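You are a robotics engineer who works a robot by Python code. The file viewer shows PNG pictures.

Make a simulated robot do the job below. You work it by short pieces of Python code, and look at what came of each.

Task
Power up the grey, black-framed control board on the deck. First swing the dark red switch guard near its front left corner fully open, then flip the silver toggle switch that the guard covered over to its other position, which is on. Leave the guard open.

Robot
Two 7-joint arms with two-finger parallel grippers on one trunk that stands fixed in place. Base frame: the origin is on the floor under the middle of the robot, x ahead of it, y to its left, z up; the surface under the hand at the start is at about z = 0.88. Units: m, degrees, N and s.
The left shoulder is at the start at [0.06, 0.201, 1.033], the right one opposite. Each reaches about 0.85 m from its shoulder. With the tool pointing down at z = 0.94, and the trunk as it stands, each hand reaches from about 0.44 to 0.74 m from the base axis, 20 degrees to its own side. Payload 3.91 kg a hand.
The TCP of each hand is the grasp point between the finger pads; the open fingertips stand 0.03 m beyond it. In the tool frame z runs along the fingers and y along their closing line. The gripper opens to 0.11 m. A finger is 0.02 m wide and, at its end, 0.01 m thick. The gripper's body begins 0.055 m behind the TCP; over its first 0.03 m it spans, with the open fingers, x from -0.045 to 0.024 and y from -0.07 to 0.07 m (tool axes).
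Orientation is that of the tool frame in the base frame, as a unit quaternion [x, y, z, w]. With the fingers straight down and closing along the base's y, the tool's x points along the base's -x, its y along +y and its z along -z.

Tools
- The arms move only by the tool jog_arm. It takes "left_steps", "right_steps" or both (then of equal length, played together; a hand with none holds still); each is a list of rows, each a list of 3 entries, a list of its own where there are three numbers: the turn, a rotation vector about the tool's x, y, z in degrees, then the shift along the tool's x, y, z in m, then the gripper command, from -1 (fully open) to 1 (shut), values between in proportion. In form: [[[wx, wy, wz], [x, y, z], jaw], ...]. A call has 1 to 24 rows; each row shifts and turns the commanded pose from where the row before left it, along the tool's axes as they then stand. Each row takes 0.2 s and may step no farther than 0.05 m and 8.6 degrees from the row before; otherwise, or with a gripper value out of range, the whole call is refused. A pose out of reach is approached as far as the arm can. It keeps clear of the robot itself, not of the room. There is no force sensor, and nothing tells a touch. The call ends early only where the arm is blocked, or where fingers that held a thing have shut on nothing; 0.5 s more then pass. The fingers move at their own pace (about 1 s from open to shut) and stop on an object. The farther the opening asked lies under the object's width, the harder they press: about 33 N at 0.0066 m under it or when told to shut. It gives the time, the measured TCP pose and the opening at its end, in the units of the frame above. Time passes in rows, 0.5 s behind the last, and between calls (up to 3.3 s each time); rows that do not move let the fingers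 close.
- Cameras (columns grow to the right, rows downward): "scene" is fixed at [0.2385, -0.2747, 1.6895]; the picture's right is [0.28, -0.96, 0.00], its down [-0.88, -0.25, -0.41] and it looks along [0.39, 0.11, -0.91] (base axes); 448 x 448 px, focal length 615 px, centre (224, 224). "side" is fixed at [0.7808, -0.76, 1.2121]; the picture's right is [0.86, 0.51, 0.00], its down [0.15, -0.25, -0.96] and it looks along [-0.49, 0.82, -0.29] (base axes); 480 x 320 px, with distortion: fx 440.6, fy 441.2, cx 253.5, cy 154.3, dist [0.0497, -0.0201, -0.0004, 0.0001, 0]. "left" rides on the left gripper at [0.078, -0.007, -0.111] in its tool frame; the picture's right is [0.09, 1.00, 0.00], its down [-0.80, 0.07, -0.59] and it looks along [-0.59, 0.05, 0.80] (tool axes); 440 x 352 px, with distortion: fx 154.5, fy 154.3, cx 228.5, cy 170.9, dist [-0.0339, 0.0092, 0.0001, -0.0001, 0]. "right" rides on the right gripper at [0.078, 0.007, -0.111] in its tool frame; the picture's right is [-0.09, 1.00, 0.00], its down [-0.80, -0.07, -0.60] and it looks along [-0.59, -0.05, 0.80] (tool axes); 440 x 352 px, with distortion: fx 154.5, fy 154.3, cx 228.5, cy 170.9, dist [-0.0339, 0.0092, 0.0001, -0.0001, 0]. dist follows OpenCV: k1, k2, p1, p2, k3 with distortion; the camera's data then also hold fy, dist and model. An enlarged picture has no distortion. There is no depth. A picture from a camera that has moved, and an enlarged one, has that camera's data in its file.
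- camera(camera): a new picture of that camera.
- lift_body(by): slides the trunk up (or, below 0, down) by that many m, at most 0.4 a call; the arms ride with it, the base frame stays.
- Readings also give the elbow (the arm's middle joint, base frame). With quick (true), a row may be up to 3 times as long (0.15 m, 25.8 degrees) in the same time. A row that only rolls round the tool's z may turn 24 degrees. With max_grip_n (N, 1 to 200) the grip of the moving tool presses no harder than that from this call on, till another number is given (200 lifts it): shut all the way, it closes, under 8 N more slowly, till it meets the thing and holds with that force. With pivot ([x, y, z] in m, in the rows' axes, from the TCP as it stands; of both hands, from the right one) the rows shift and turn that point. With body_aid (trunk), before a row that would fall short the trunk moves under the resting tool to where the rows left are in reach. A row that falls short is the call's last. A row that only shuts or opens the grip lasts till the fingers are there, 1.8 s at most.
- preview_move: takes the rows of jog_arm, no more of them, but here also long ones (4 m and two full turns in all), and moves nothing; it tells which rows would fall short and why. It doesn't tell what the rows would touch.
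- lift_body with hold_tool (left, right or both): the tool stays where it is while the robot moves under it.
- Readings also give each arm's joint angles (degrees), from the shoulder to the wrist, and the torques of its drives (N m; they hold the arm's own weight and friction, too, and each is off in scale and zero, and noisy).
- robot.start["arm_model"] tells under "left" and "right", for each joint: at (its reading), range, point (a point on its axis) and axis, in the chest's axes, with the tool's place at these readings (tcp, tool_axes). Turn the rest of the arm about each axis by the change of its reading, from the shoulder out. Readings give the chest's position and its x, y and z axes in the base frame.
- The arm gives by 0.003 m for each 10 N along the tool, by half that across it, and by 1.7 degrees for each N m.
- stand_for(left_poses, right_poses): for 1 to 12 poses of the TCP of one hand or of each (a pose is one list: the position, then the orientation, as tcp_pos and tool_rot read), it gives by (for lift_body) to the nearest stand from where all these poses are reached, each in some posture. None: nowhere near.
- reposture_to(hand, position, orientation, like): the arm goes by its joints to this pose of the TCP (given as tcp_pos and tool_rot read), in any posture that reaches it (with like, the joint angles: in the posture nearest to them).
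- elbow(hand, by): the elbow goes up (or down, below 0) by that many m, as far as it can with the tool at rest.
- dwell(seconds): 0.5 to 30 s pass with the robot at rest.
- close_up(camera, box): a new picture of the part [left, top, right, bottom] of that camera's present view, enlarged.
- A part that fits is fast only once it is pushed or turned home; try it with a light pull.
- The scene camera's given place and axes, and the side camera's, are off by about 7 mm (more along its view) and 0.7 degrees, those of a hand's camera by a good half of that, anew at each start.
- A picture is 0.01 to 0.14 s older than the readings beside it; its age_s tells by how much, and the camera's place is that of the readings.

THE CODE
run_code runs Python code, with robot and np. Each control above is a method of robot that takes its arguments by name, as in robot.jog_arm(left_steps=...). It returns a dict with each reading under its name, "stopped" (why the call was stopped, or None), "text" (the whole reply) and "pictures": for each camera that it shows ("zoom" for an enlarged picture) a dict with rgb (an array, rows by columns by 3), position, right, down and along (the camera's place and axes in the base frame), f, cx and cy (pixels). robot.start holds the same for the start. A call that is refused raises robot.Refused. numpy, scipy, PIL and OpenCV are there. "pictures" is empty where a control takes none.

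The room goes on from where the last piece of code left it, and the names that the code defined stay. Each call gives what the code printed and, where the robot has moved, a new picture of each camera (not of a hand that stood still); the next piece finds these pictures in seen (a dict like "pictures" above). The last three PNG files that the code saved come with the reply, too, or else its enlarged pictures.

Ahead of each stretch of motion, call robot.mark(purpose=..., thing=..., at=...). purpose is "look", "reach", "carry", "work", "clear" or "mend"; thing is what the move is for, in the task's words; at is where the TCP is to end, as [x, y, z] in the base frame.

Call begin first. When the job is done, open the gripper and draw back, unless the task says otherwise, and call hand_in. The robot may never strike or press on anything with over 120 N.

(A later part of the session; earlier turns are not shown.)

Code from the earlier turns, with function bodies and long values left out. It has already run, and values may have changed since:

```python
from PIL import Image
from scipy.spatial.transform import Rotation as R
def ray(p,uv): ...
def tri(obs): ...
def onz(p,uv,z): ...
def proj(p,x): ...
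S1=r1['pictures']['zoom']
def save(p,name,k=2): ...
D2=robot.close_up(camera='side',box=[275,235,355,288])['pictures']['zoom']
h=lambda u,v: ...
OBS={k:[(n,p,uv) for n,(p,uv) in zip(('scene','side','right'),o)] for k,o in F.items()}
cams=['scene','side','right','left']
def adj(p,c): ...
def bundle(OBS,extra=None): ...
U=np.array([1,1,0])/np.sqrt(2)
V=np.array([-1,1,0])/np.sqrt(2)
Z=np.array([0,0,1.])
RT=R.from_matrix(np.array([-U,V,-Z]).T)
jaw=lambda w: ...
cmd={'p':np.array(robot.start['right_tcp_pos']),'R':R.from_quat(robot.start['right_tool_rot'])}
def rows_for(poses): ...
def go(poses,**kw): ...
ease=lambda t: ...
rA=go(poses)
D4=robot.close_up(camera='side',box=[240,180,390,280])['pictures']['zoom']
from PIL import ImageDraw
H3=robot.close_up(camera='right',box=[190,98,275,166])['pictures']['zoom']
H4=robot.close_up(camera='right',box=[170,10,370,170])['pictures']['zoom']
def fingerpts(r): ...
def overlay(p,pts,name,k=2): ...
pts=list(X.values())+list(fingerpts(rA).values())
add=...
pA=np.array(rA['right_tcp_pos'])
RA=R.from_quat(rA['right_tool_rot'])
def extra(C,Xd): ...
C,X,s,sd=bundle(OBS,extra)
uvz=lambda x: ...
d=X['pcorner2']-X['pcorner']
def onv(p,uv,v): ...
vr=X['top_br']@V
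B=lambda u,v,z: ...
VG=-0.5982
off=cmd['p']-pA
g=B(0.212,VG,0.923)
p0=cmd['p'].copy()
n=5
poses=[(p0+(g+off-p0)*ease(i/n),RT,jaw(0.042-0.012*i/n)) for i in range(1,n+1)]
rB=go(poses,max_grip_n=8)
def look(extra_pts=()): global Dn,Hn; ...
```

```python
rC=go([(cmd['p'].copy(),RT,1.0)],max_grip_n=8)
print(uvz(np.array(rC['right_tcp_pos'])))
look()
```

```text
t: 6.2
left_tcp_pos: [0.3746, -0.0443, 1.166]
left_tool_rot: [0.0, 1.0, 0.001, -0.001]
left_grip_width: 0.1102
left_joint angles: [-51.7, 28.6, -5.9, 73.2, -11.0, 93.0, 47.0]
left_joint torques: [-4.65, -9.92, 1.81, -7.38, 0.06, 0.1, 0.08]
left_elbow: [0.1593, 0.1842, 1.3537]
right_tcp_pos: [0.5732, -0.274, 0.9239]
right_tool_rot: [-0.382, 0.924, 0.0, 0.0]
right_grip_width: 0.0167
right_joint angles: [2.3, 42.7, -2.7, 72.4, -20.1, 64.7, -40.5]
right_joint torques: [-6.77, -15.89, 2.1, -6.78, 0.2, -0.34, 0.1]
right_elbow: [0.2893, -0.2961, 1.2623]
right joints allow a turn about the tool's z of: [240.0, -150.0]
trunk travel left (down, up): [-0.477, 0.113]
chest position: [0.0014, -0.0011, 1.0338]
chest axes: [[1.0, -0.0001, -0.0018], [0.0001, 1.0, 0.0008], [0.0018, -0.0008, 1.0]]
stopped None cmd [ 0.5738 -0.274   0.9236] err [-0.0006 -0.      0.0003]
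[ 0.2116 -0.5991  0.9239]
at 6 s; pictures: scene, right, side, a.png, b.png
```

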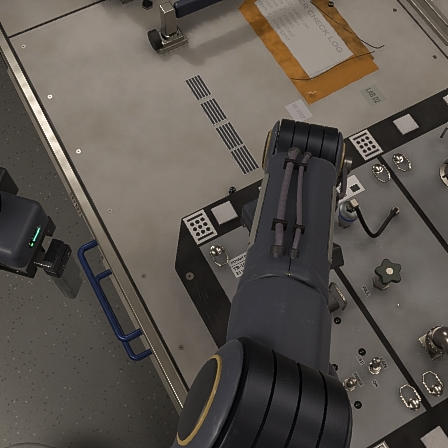

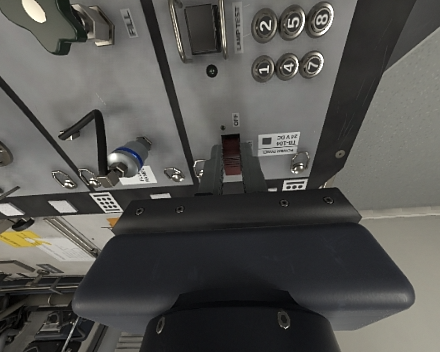

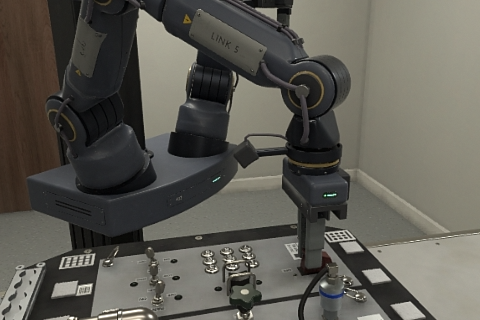

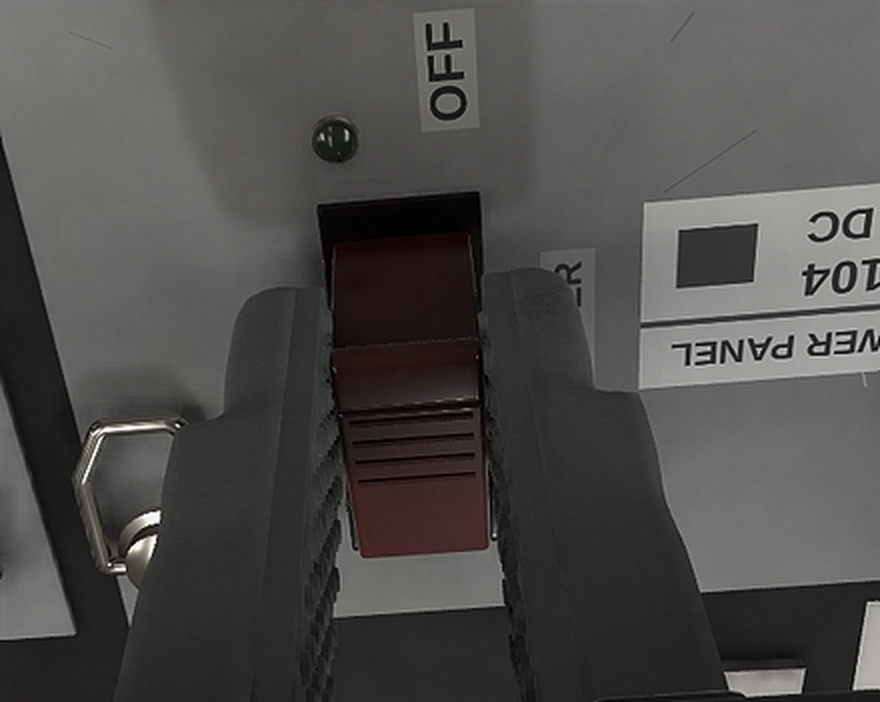

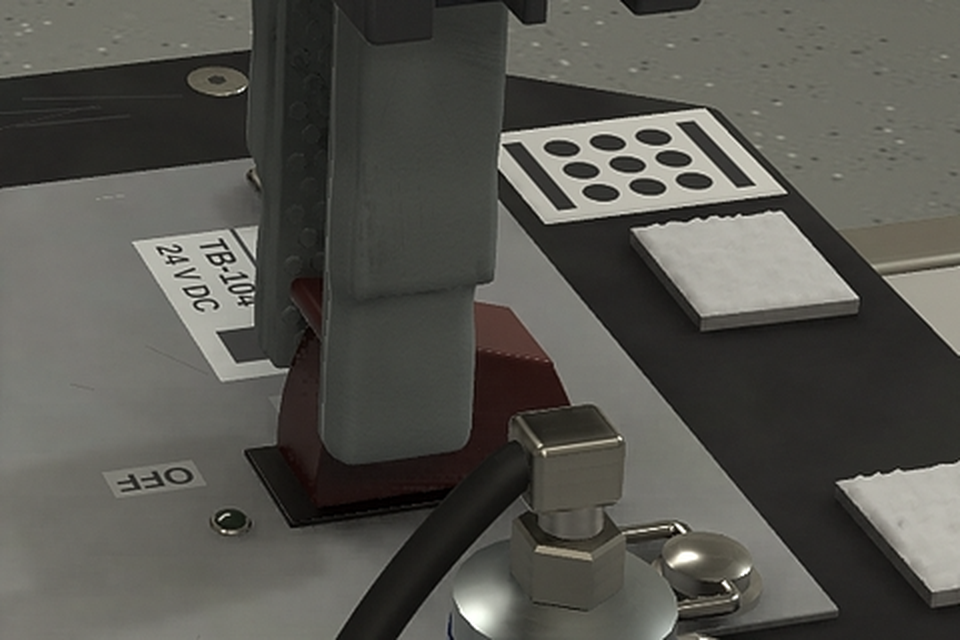

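```python
HU,HZ=0.2415,0.8845
def rot2(pt,th,hinge=None):
    hu,hz=hinge or (HU,HZ)
    a=np.radians(th);du,dz=pt[0]-hu,pt[1]-hz
    return np.array([hu+du*np.cos(a)+dz*np.sin(a),hz-du*np.sin(a)+dz*np.cos(a)])
P=np.array([0.211,0.901]);pg=cmd['p'].copy()
def arc(th):
    d=rot2(P,th)-P;return pg+d[0]*U+d[1]*Z
prof=[(0.2038,0.9085),(0.2384,0.8996),(0.2028,0.8812),(0.2041,0.8938),(0.2233,0.8809),(0.209,0.905)]
def guardpts(th,hinge=None): return [B(q[0],v,q[1]) for q in (rot2(p,th,hinge) for p in prof) for v in(-0.5901,-0.6063)]
robot.mark(purpose='work',thing='dark red switch guard',at=arc(85).round(4).tolist())
ths=[3,9,17,26,35,44,53,62,71,79,85]
rD=go([(arc(t),RT,1.0) for t in ths])
print(uvz(np.array(rD['right_tcp_pos'])))
look(guardpts(85))
```

```text
t: 8.4
left_tcp_pos: [0.3751, -0.0438, 1.1652]
left_tool_rot: [0.0, 1.0, 0.001, -0.001]
left_grip_width: 0.1102
left_joint angles: [-51.7, 28.5, -5.9, 73.4, -11.0, 92.9, 47.0]
left_joint torques: [-4.83, -10.67, 1.87, -7.18, 0.06, 0.12, 0.12]
left_elbow: [0.1599, 0.1812, 1.3549]
right_tcp_pos: [0.6005, -0.2478, 0.9429]
right_tool_rot: [-0.382, 0.924, 0.001, -0.001]
right_grip_width: 0.0007
right_joint angles: [-0.7, 46.6, -2.2, 63.8, -19.6, 70.5, -38.9]
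right_joint torques: [-6.21, -17.88, 1.87, -5.99, 0.18, 0.16, -0.01]
right_elbow: [0.3038, -0.2783, 1.2531]
right joints allow a turn about the tool's z of: [230.0, -150.0]
trunk travel left (down, up): [-0.477, 0.113]
chest position: [0.0019, -0.0009, 1.0338]
chest axes: [[1.0, 0.0, -0.0023], [0.0, 1.0, 0.0006], [0.0023, -0.0006, 1.0]]
stopped in row 10 (right hand): the held thing left the tool; the commanded pose is now the measured one
stopped stopped in row 10 (right hand): the held thing left the tool; the commanded pose is now the measured one cmd [ 0.6051 -0.2427  0.9389] err [-0.0046 -0.0051  0.004 ]
[ 0.2494 -0.5998  0.9429]
at 8 s; pictures: scene, right, side, a.png, b.png
```

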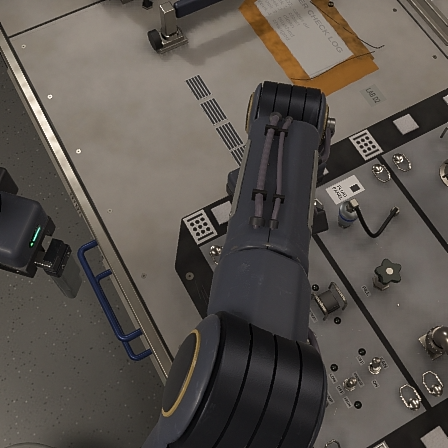

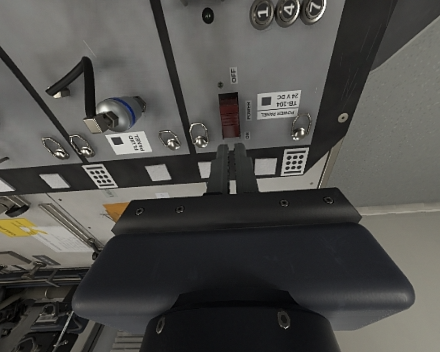

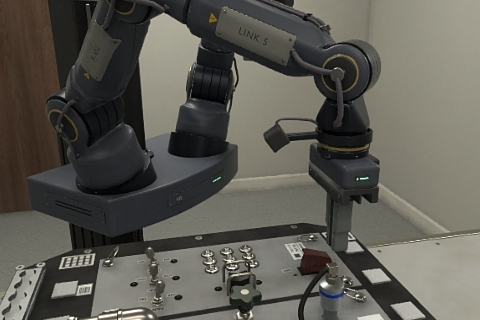

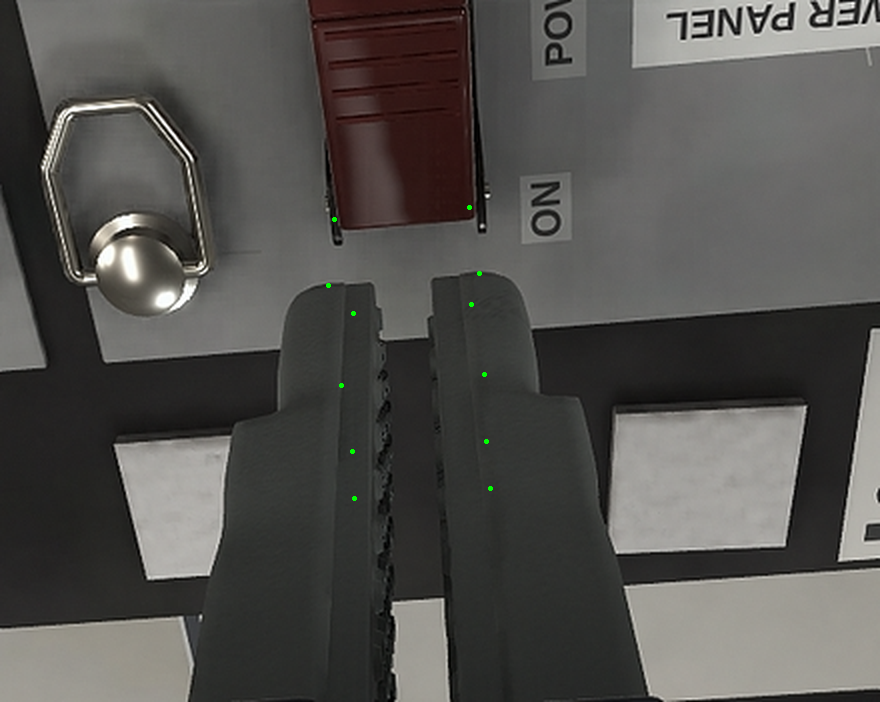

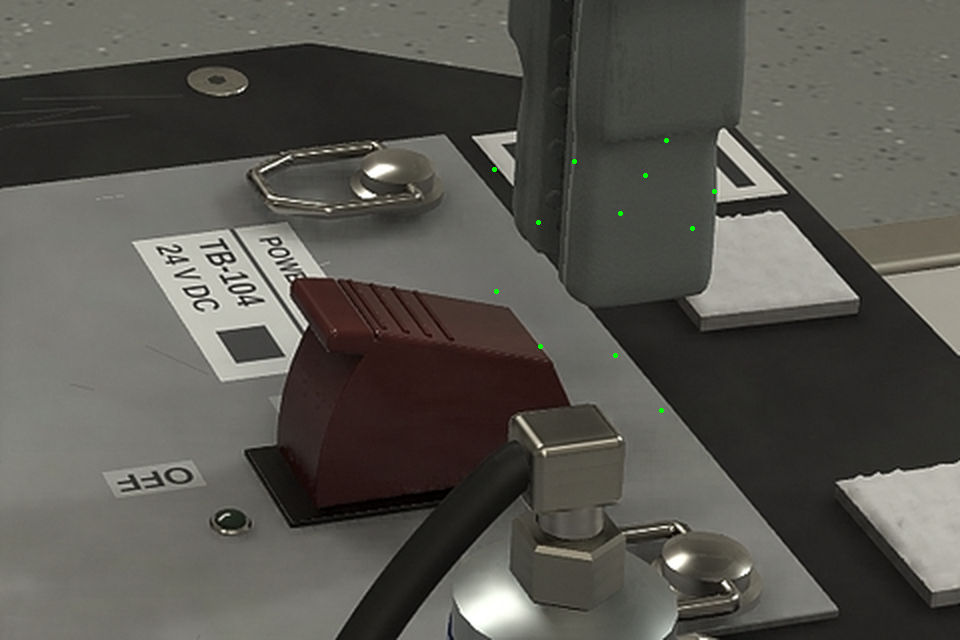

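```python
cmd['p']=np.array(rD['right_tcp_pos']);cmd['R']=R.from_quat(rD['right_tool_rot'])
KT=np.array([-0.01,0,0.03]);VC=-0.5988
def Rt(al): return R.from_rotvec(-np.radians(al)*V)*RT   # al>0: fingers point towards the hinge side
print(Rt(25).apply([0,0,1])@U)
def poseK(u,z,al,v=VC,j=1.0):
    Rr=Rt(al);return (B(u,v,z)-Rr.apply(KT),Rr,j)
def polar(psi,r): return HU-r*np.cos(np.radians(psi)),HZ+r*np.sin(np.radians(psi))
def Know(r): return uvz(np.array(r['right_tcp_pos'])+R.from_quat(r['right_tool_rot']).apply(KT))
print('K now',Know(rD))
way=[(0.256,0.918,1),(0.245,0.924,5),(0.229,0.927,11),(0.213,0.924,17),(0.202,0.917,22),(0.198,0.909,25),(0.199,0.903,25),(0.2015,0.9005,25)]
back=[poseK(*w) for w in way]
alpha=lambda psi:25-0.57*max(0,psi-24)
psis=[24,29,36,44,52,60,68,76,84,92,99,103]
swing=[poseK(*polar(p,0.039),alpha(p)) for p in psis]
print(robot.preview_move(right_steps=rows_for(back+swing+[poseK(*polar(135,0.039),alpha(135))]))['text'])
look(guardpts(0)+list(fingerpts(rD).values()))
save(robot.close_up(camera='scene',box=[290,260,448,418])['pictures']['zoom'],'c.png')
print(Hn['age_s'],Dn['age_s'])
```

```text
0.42261826174069955
K now [ 0.2594 -0.5998  0.9129]
right hand would fall short: row 21 (row 21: joint 6 at its end (1 is at the shoulder); short by 0.006 m and 4.0 degrees; no clear posture reaches the last pose from here; it does with the tool turned by [21.0, -21.0, 0.0] degrees about the base axes; with body_aid the robot looks for a place from which the rows are in reach)
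0.047 0.055
at 8 s; pictures: scene, side, a.png, b.png, c.png
```

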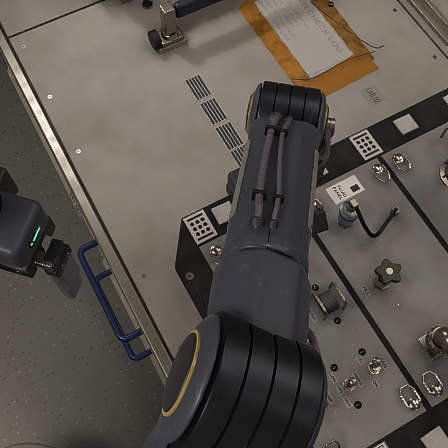

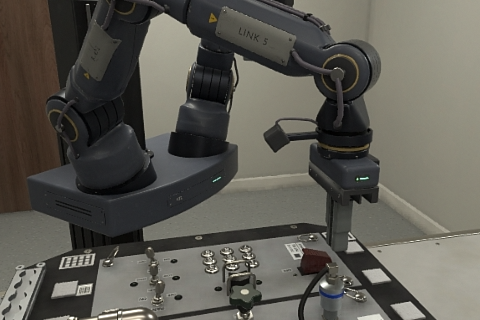

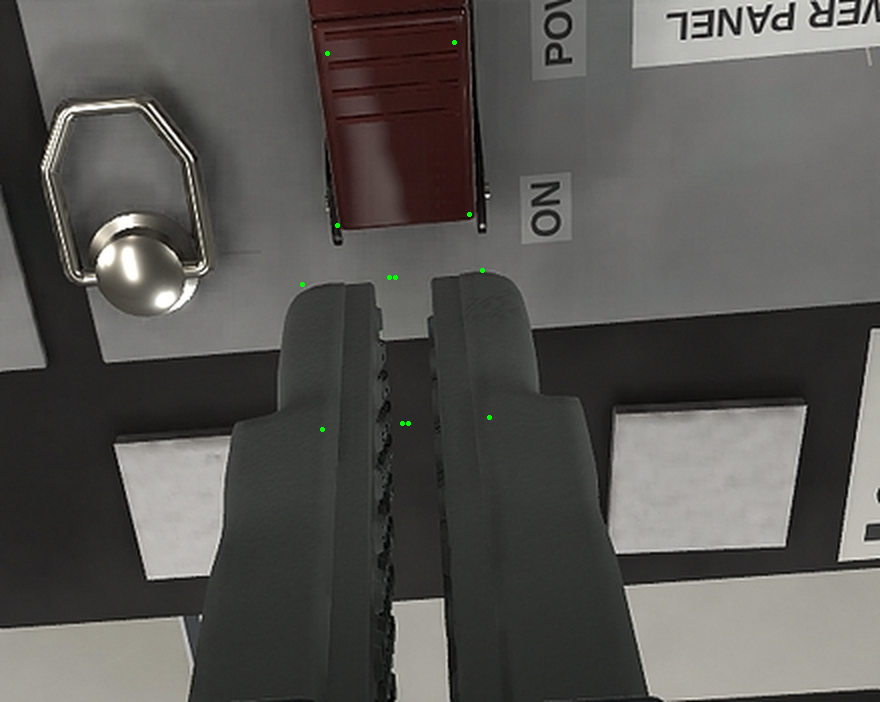

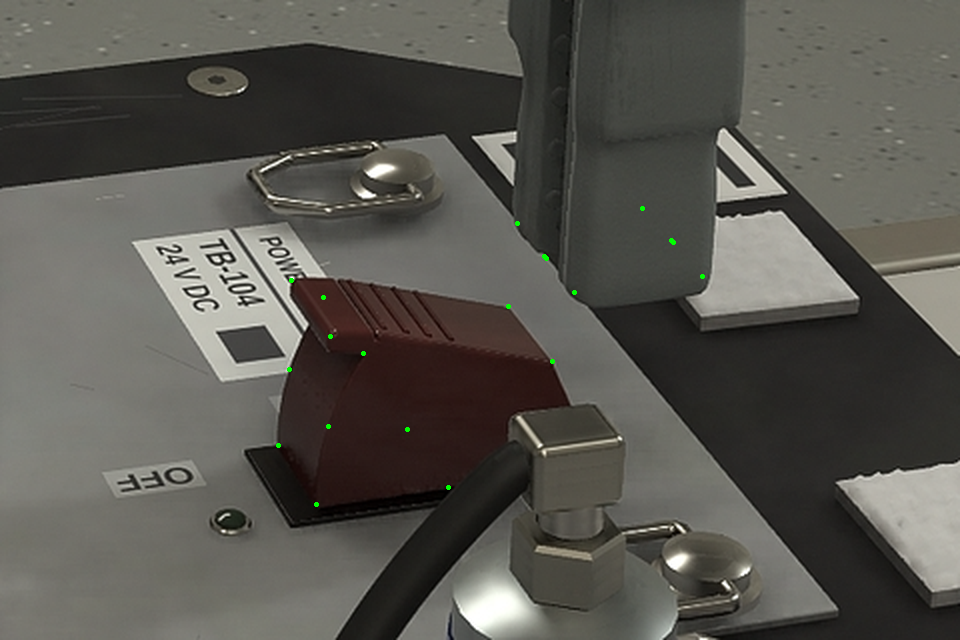

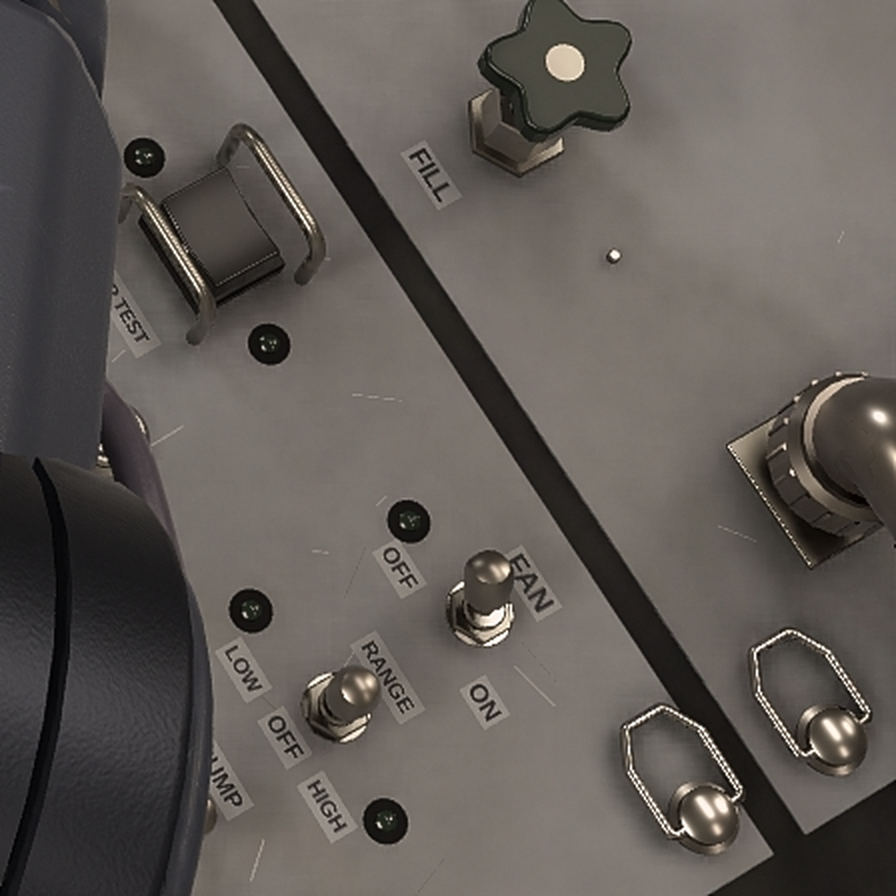

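```python
robot.mark(purpose='mend',thing='dark red switch guard',at=back[-1][0].round(4).tolist())
rE=go(back)
print('K',Know(rE))
look(guardpts(0)+list(fingerpts(rE).values()))
```

```text
t: 10.4
left_tcp_pos: [0.3749, -0.0443, 1.1653]
left_tool_rot: [0.0, 1.0, 0.001, -0.001]
left_grip_width: 0.1102
left_joint angles: [-51.6, 28.6, -5.9, 73.4, -11.0, 92.9, 47.0]
left_joint torques: [-4.87, -10.66, 1.88, -7.16, 0.03, 0.11, 0.12]
left_elbow: [0.1589, 0.183, 1.3541]
right_tcp_pos: [0.5508, -0.2966, 0.9215]
right_tool_rot: [-0.371, 0.903, 0.083, 0.201]
right_grip_width: 0.0006
right_joint angles: [22.2, 31.9, 9.1, 89.9, -2.9, 41.1, -61.2]
right_joint torques: [-5.61, -15.13, 2.53, -5.51, 0.3, -0.17, 0.09]
right_elbow: [0.2255, -0.3622, 1.2814]
right joints allow a turn about the tool's z of: [270.0, -150.0]
trunk travel left (down, up): [-0.477, 0.113]
chest position: [0.0014, -0.0013, 1.0338]
chest axes: [[1.0, -0.0001, -0.0018], [0.0001, 1.0, 0.001], [0.0018, -0.001, 1.0]]
stopped None cmd [ 0.5505 -0.2963  0.9235] err [ 0.0003 -0.0003 -0.002 ]
K [ 0.2015 -0.5993  0.8986]
at 10 s; pictures: scene, right, side, a.png, b.png
```

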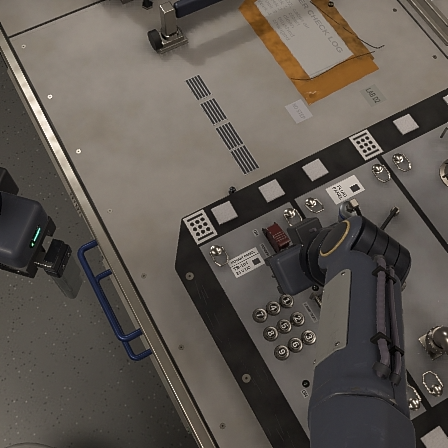

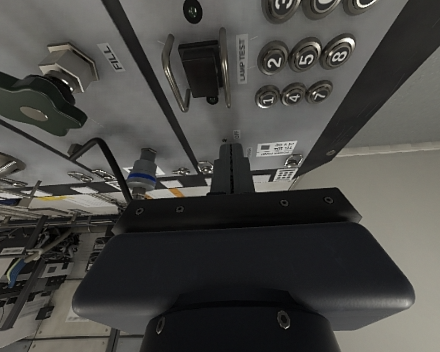

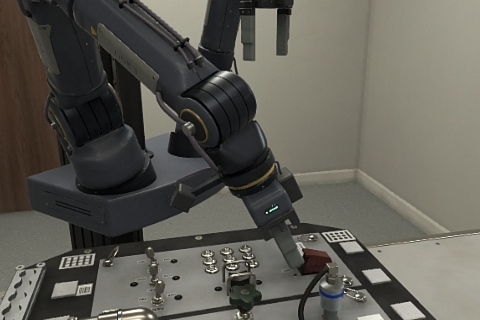

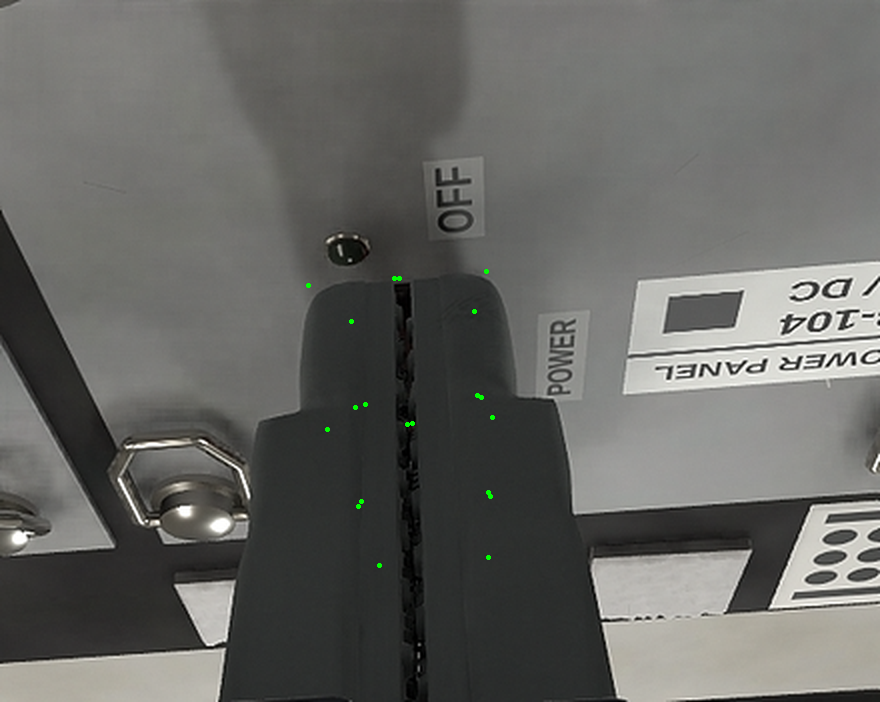

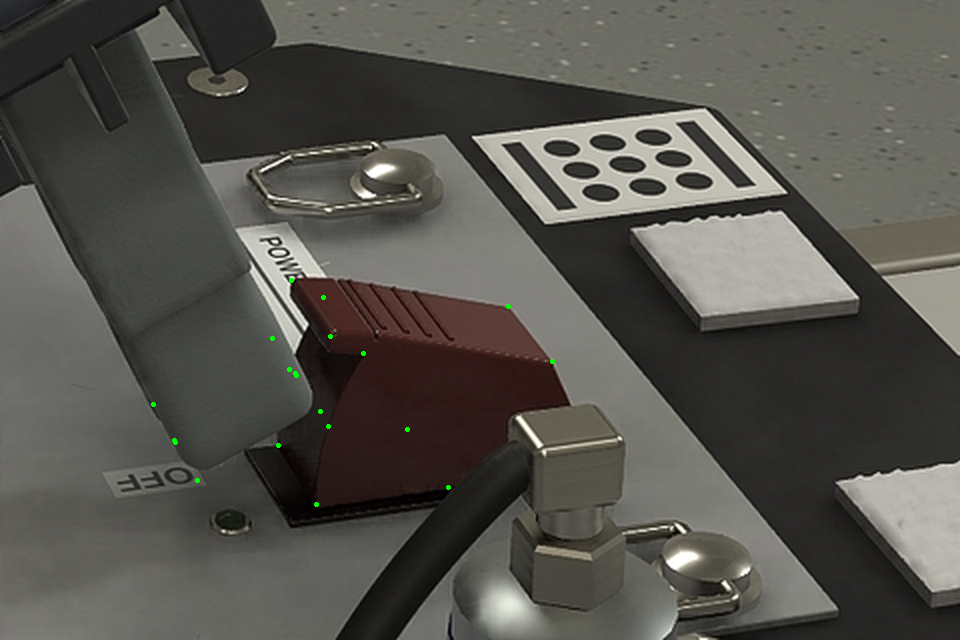

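```python
alpha=lambda psi:25-0.5*max(0,psi-24)
psis=[24,29,36,44,52,60,68,76,84,92,99,104]
swing=[poseK(*polar(p,0.039),alpha(p)) for p in psis]
robot.mark(purpose='work',thing='dark red switch guard',at=swing[-1][0].round(4).tolist())
rF=go(swing)
print('K',Know(rF))
look(guardpts(76)+list(fingerpts(rF).values()))
```

```text
t: 13.8
left_tcp_pos: [0.3746, -0.0438, 1.1647]
left_tool_rot: [0.0, 1.0, 0.001, -0.001]
left_grip_width: 0.1102
left_joint angles: [-51.7, 28.5, -5.9, 73.4, -11.0, 92.9, 47.0]
left_joint torques: [-4.72, -9.84, 1.93, -7.32, 0.05, 0.09, 0.07]
left_elbow: [0.1606, 0.1806, 1.3574]
right_tcp_pos: [0.5998, -0.2481, 0.9537]
right_tool_rot: [-0.378, 0.917, -0.05, -0.12]
right_grip_width: 0.0007
right_joint angles: [-6.1, 54.5, -6.6, 50.8, -24.5, 87.8, -37.4]
right_joint torques: [-5.89, -17.13, 0.32, -5.85, -0.24, 0.22, 0.02]
right_elbow: [0.3329, -0.243, 1.229]
right joints allow a turn about the tool's z of: [190.0, -140.0]
trunk travel left (down, up): [-0.477, 0.113]
chest position: [0.0016, -0.0006, 1.0338]
chest axes: [[1.0, 0.0002, -0.002], [-0.0002, 1.0, 0.0003], [0.002, -0.0003, 1.0]]
stopped None cmd [ 0.5995 -0.2473  0.9539] err [ 0.0003 -0.0008 -0.0002]
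K [ 0.2506 -0.5996  0.9221]
at 14 s; pictures: scene, right, side, a.png, b.png
```

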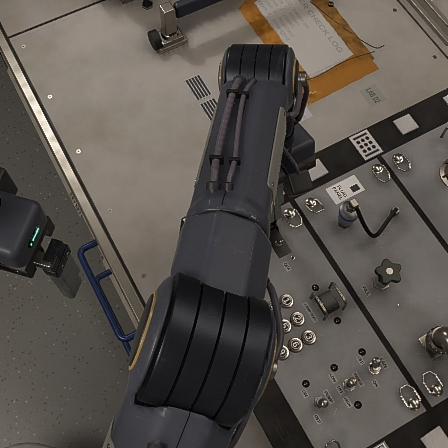

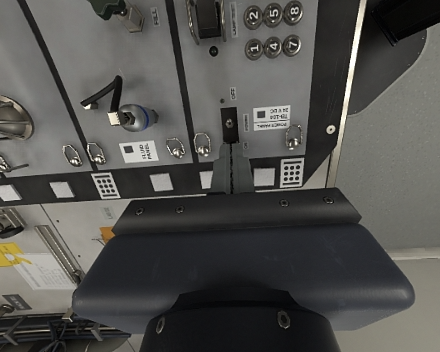

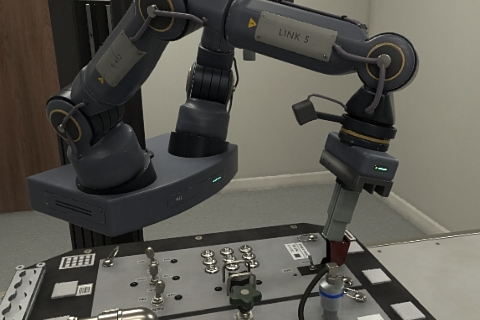

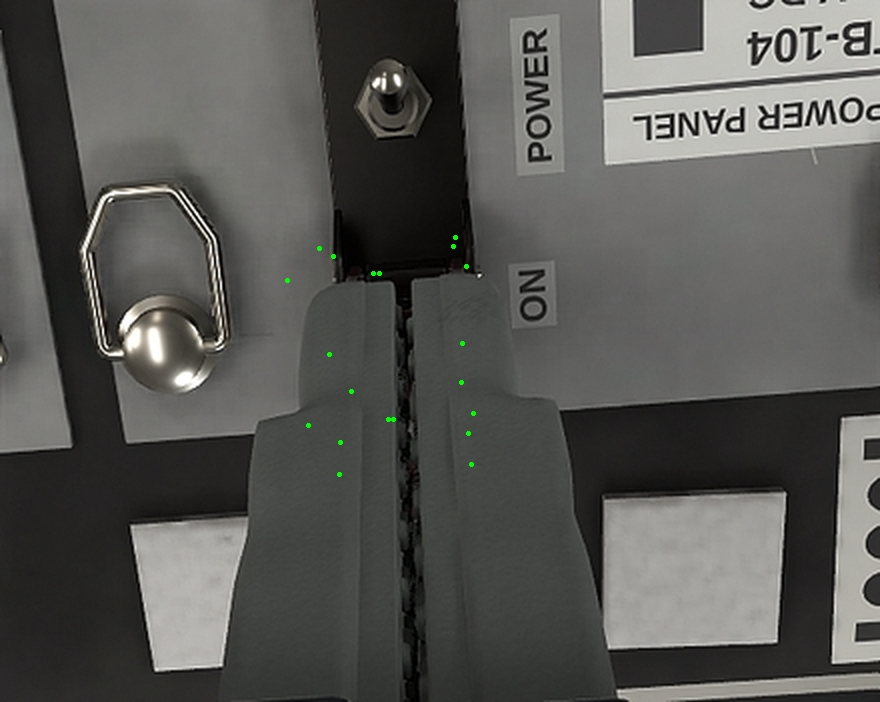

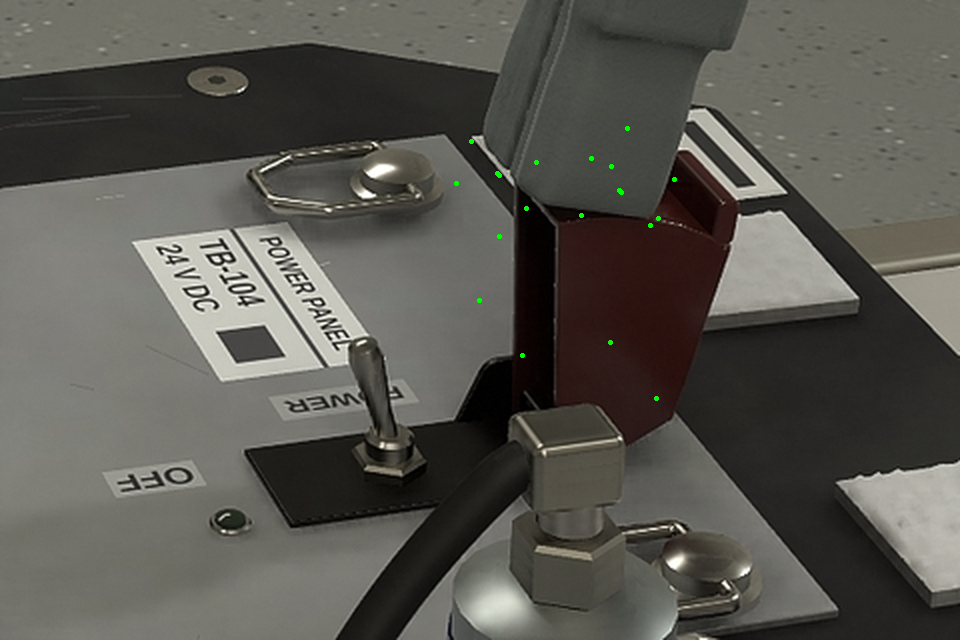

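```python
HF,DF=Hn,Dn
tip,e=tri([(HF,h(387,78)),(DF,h(364,351))]);print('tip',uvz(tip),e)
base,e=tri([(HF,h(393,102)),(DF,h(389,437))]);print('base',uvz(base),e)
print('tip on plane',uvz(onv(DF,h(364,351),VG)),'base',uvz(onv(DF,h(389,437),VG)))
def ang(p): return np.degrees(np.arctan2(p[2]-HZ,HU-p[0])),np.hypot(p[2]-HZ,HU-p[0])
print('front bottom',ang(uvz(onv(DF,h(556,224),-0.6066))),ang([0.2028,0,0.8812]))
print('top back',ang(uvz(onv(DF,h(671,419),-0.6066))),ang([0.2381,0,0.8998]))
c=robot.camera(camera='right');print(c['text'],[k for k in c])
q=c['pictures']['right'];print(uvz(q['position']),uvz(np.array(rF['right_tcp_pos'])+R.from_quat(rF['right_tool_rot']).apply([0.078,0.007,-0.111])))
look(guardpts(90))
```

```text
tip [ 0.212  -0.5974  0.8999] [0.0006, 0.0006]
base [ 0.2164 -0.5973  0.8849] [0.0008, 0.0008]
tip on plane [ 0.2123 -0.5982  0.9003] base [ 0.2169 -0.5982  0.8854]
front bottom (np.float64(83.84242549388802), np.float64(0.03800069083868971)) (np.float64(-4.8738964222047265), np.float64(0.03884044283990591))
top back (np.float64(169.51724706084752), np.float64(0.016545286917142996)) (np.float64(77.47119229084862), np.float64(0.015673225577397993))
taken ['stopped', 'text', 'taken', 'pictures']
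[ 0.2029 -0.5917  1.0813] [ 0.202  -0.5923  1.081 ]
at 14 s; pictures: a.png, b.png
```

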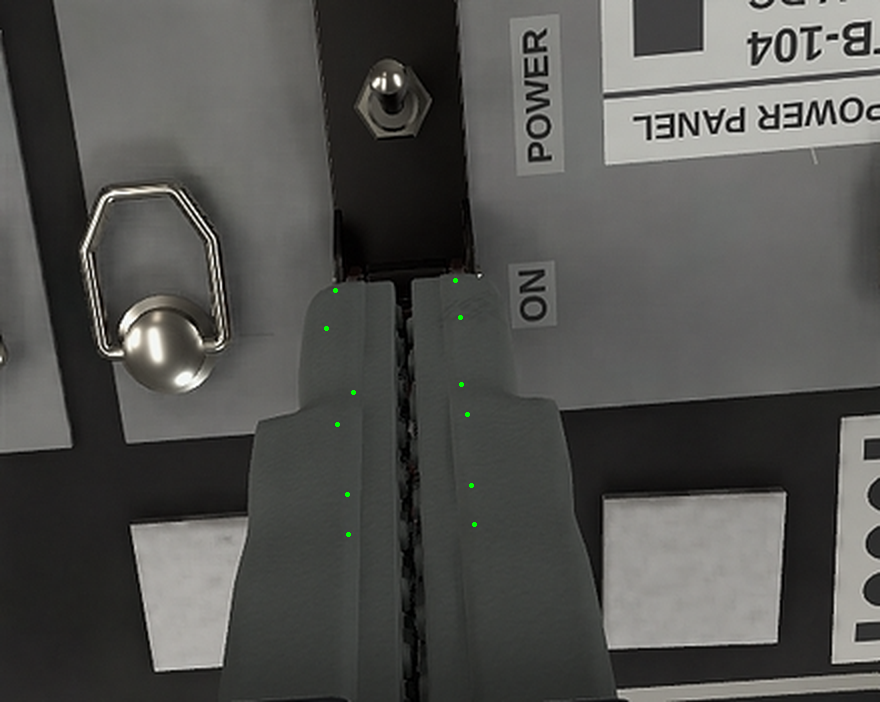

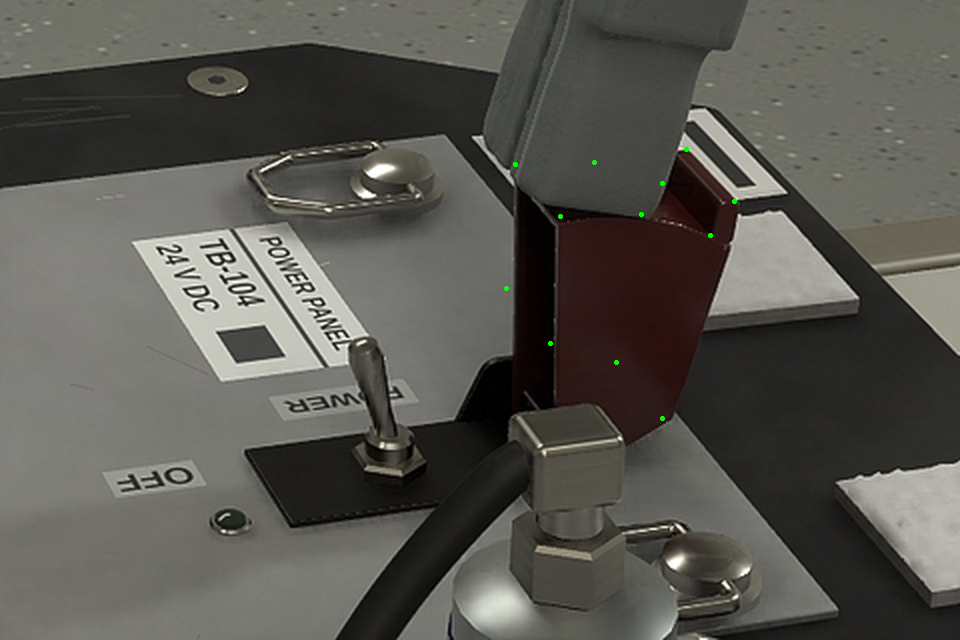

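```python
D5=adj(robot.close_up(camera='side',box=[298,222,378,275])['pictures']['zoom'],C['side'])
def bright(p,name,k=3,gam=0.55):
    a=(255*(p['rgb']/255.)**gam).astype(np.uint8);im=Image.fromarray(a);im.resize((im.width*k,im.height*k),Image.LANCZOS).save(name)
bright(D5,'a.png',2);bright(D2,'b.png',2)
```

```text
at 14 s; pictures: a.png, b.png
```

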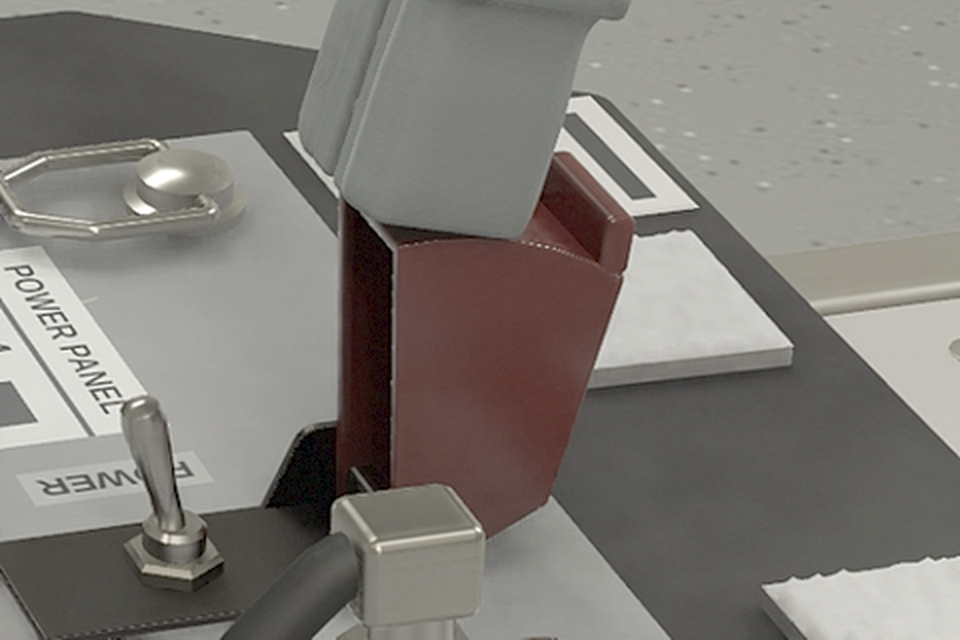

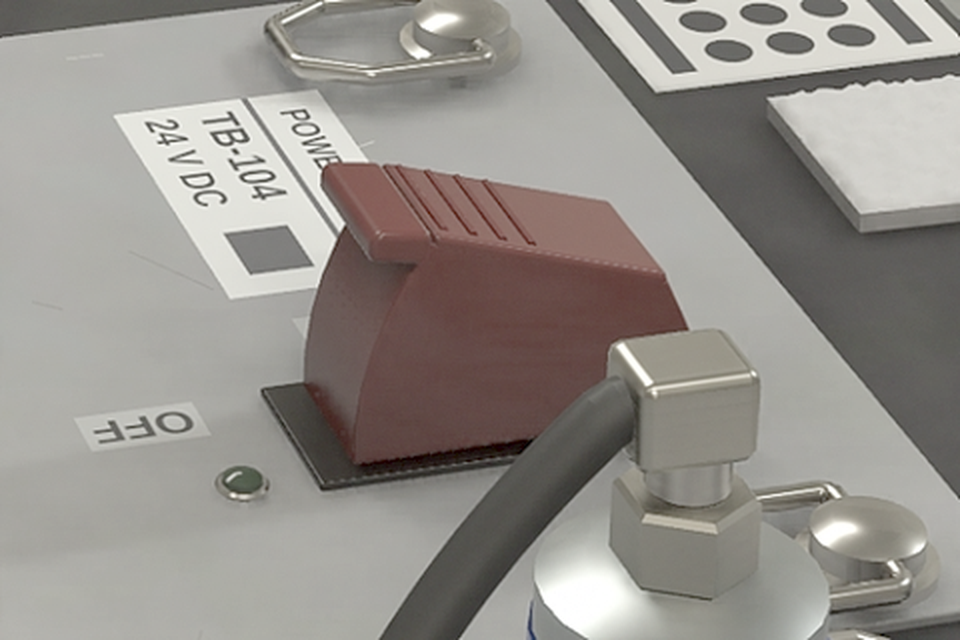

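```python
D2a=adj(D2,C['side'])
def guard_angle(Dp,uvs):
    a=np.array([uvz(onv(D2a,h(*p),-0.6066))[[0,2]] for p in [(356,463),(664,275),(436,243)]])
    b=np.array([uvz(onv(Dp,h(*p),-0.6066))[[0,2]] for p in uvs])
    za=(a-a.mean(0))@[1,1j];zb=(b-b.mean(0))@[1,1j]
    return -np.degrees(np.angle((zb*za.conj()).sum()))
print('guard angle',guard_angle(D5,[(396,249),(547,503),(622,275)]))
VT=-0.5985
way=[(0.2485,0.9265,-14),(0.241,0.930,-12),(0.229,0.929,-9),(0.216,0.922,-5),(0.208,0.912,-2),(0.205,0.902,0),(0.205,0.897,0),(0.206,0.8955,0)]
pp=[poseK(*w,v=VT) for w in way]
robot.mark(purpose='reach',thing='silver toggle switch',at=pp[-1][0].round(4).tolist())
rG=go(pp)
print('K',Know(rG))
look(guardpts(90)+list(fingerpts(rG).values())+[B(0.2123,VG,0.9003)])
D6=adj(robot.close_up(camera='side',box=[298,222,378,275])['pictures']['zoom'],C['side']);bright(D6,'c.png',2)
```

```text
guard angle 87.29794607325
t: 16.1
left_tcp_pos: [0.3742, -0.0447, 1.1665]
left_tool_rot: [0.0, 1.0, 0.001, -0.001]
left_grip_width: 0.1102
left_joint angles: [-51.7, 28.5, -5.9, 73.4, -11.0, 92.9, 47.0]
left_joint torques: [-4.75, -10.46, 1.88, -7.23, 0.03, 0.08, 0.1]
left_elbow: [0.1614, 0.1799, 1.358]
right_tcp_pos: [0.562, -0.2847, 0.9242]
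right_tool_rot: [-0.381, 0.925, 0.0, 0.001]
right_grip_width: 0.0006
right_joint angles: [3.1, 40.8, -3.4, 75.2, -20.1, 63.2, -41.5]
right_joint torques: [-5.96, -16.16, 1.65, -6.06, 0.15, 0.08, 0.02]
right_elbow: [0.2824, -0.3007, 1.2675]
right joints allow a turn about the tool's z of: [240.0, -150.0]
trunk travel left (down, up): [-0.477, 0.113]
chest position: [0.0016, -0.0011, 1.0338]
chest axes: [[1.0, 0.0, -0.002], [0.0, 1.0, 0.0008], [0.002, -0.0008, 1.0]]
stopped None cmd [ 0.5618 -0.2846  0.9255] err [ 0.0002 -0.0001 -0.0013]
K [ 0.2061 -0.5988  0.8942]
at 16 s; pictures: scene, right, side, a.png, b.png, c.png
```

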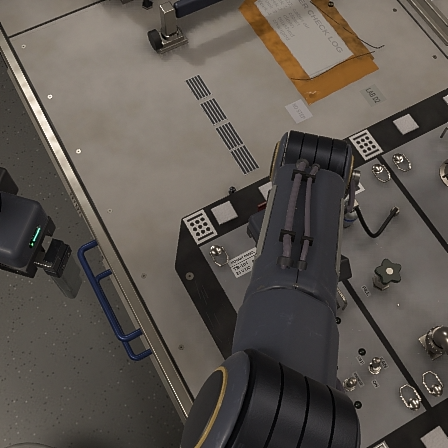

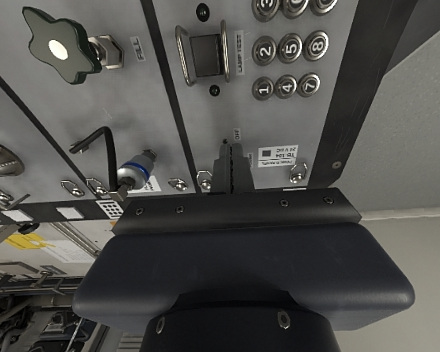

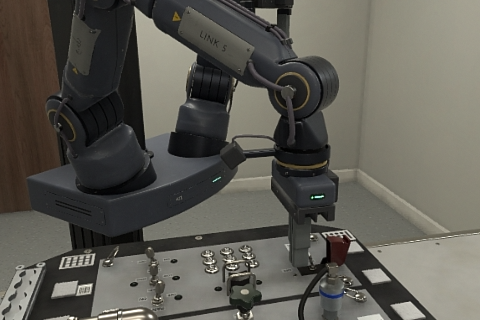

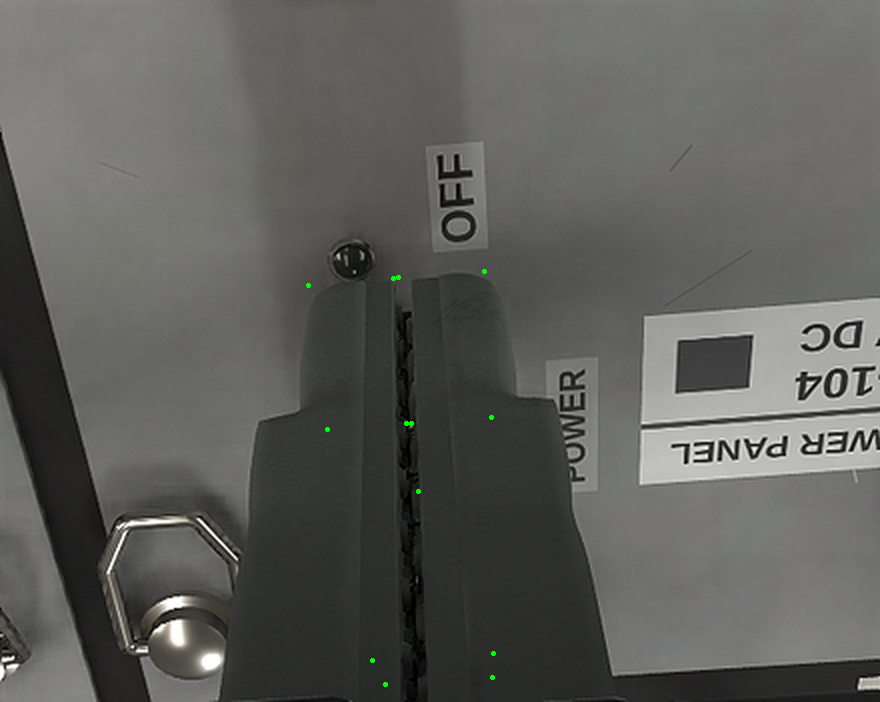

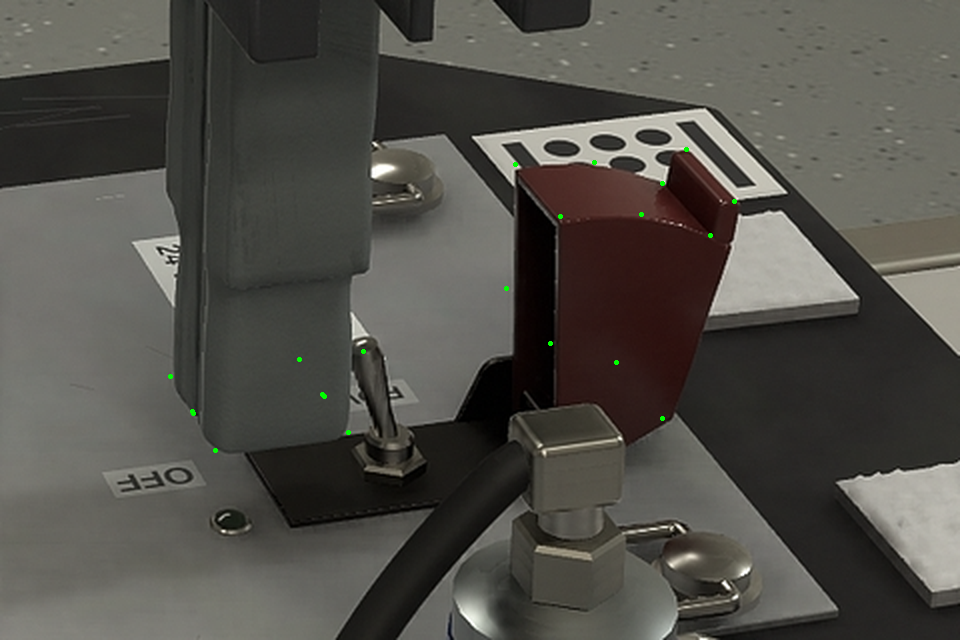

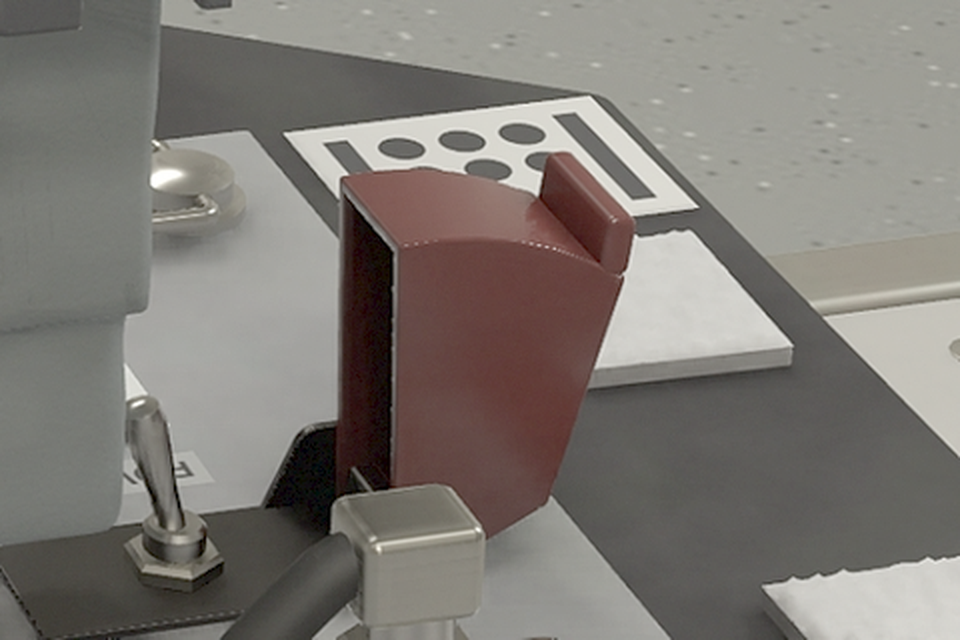

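```python
pp=[poseK(u,0.8955,0,v=VT) for u in (0.2085,0.2115,0.2145,0.217,0.2185)]
robot.mark(purpose='work',thing='silver toggle switch',at=pp[-1][0].round(4).tolist())
rH=go(pp)
print('K',Know(rH))
look([B(0.2123,VG,0.9003),B(0.2215,VG,0.9003)])
D7=adj(robot.close_up(camera='side',box=[288,230,368,283])['pictures']['zoom'],C['side']);bright(D7,'c.png',2,0.7)
```

```text
t: 17.4
left_tcp_pos: [0.3739, -0.045, 1.1666]
left_tool_rot: [0.0, 1.0, 0.001, -0.001]
left_grip_width: 0.1102
left_joint angles: [-51.7, 28.5, -5.9, 73.4, -11.0, 92.9, 47.0]
left_joint torques: [-4.8, -10.33, 1.89, -7.31, 0.03, 0.12, 0.09]
left_elbow: [0.1614, 0.1799, 1.358]
right_tcp_pos: [0.5704, -0.2772, 0.9253]
right_tool_rot: [-0.381, 0.925, -0.001, -0.002]
right_grip_width: 0.0007
right_joint angles: [2.2, 42.2, -3.3, 73.0, -20.0, 64.5, -40.7]
right_joint torques: [-7.88, -15.89, 2.56, -6.87, 0.43, -0.54, 0.1]
right_elbow: [0.2878, -0.2946, 1.2659]
right joints allow a turn about the tool's z of: [240.0, -150.0]
trunk travel left (down, up): [-0.477, 0.113]
chest position: [0.0013, -0.0013, 1.0338]
chest axes: [[1.0, -0.0001, -0.0018], [0.0001, 1.0, 0.001], [0.0018, -0.001, 1.0]]
stopped None cmd [ 0.5706 -0.2758  0.9255] err [-0.0002 -0.0014 -0.0002]
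K [ 0.2172 -0.5994  0.8953]
at 17 s; pictures: scene, right, side, a.png, b.png, c.png
```

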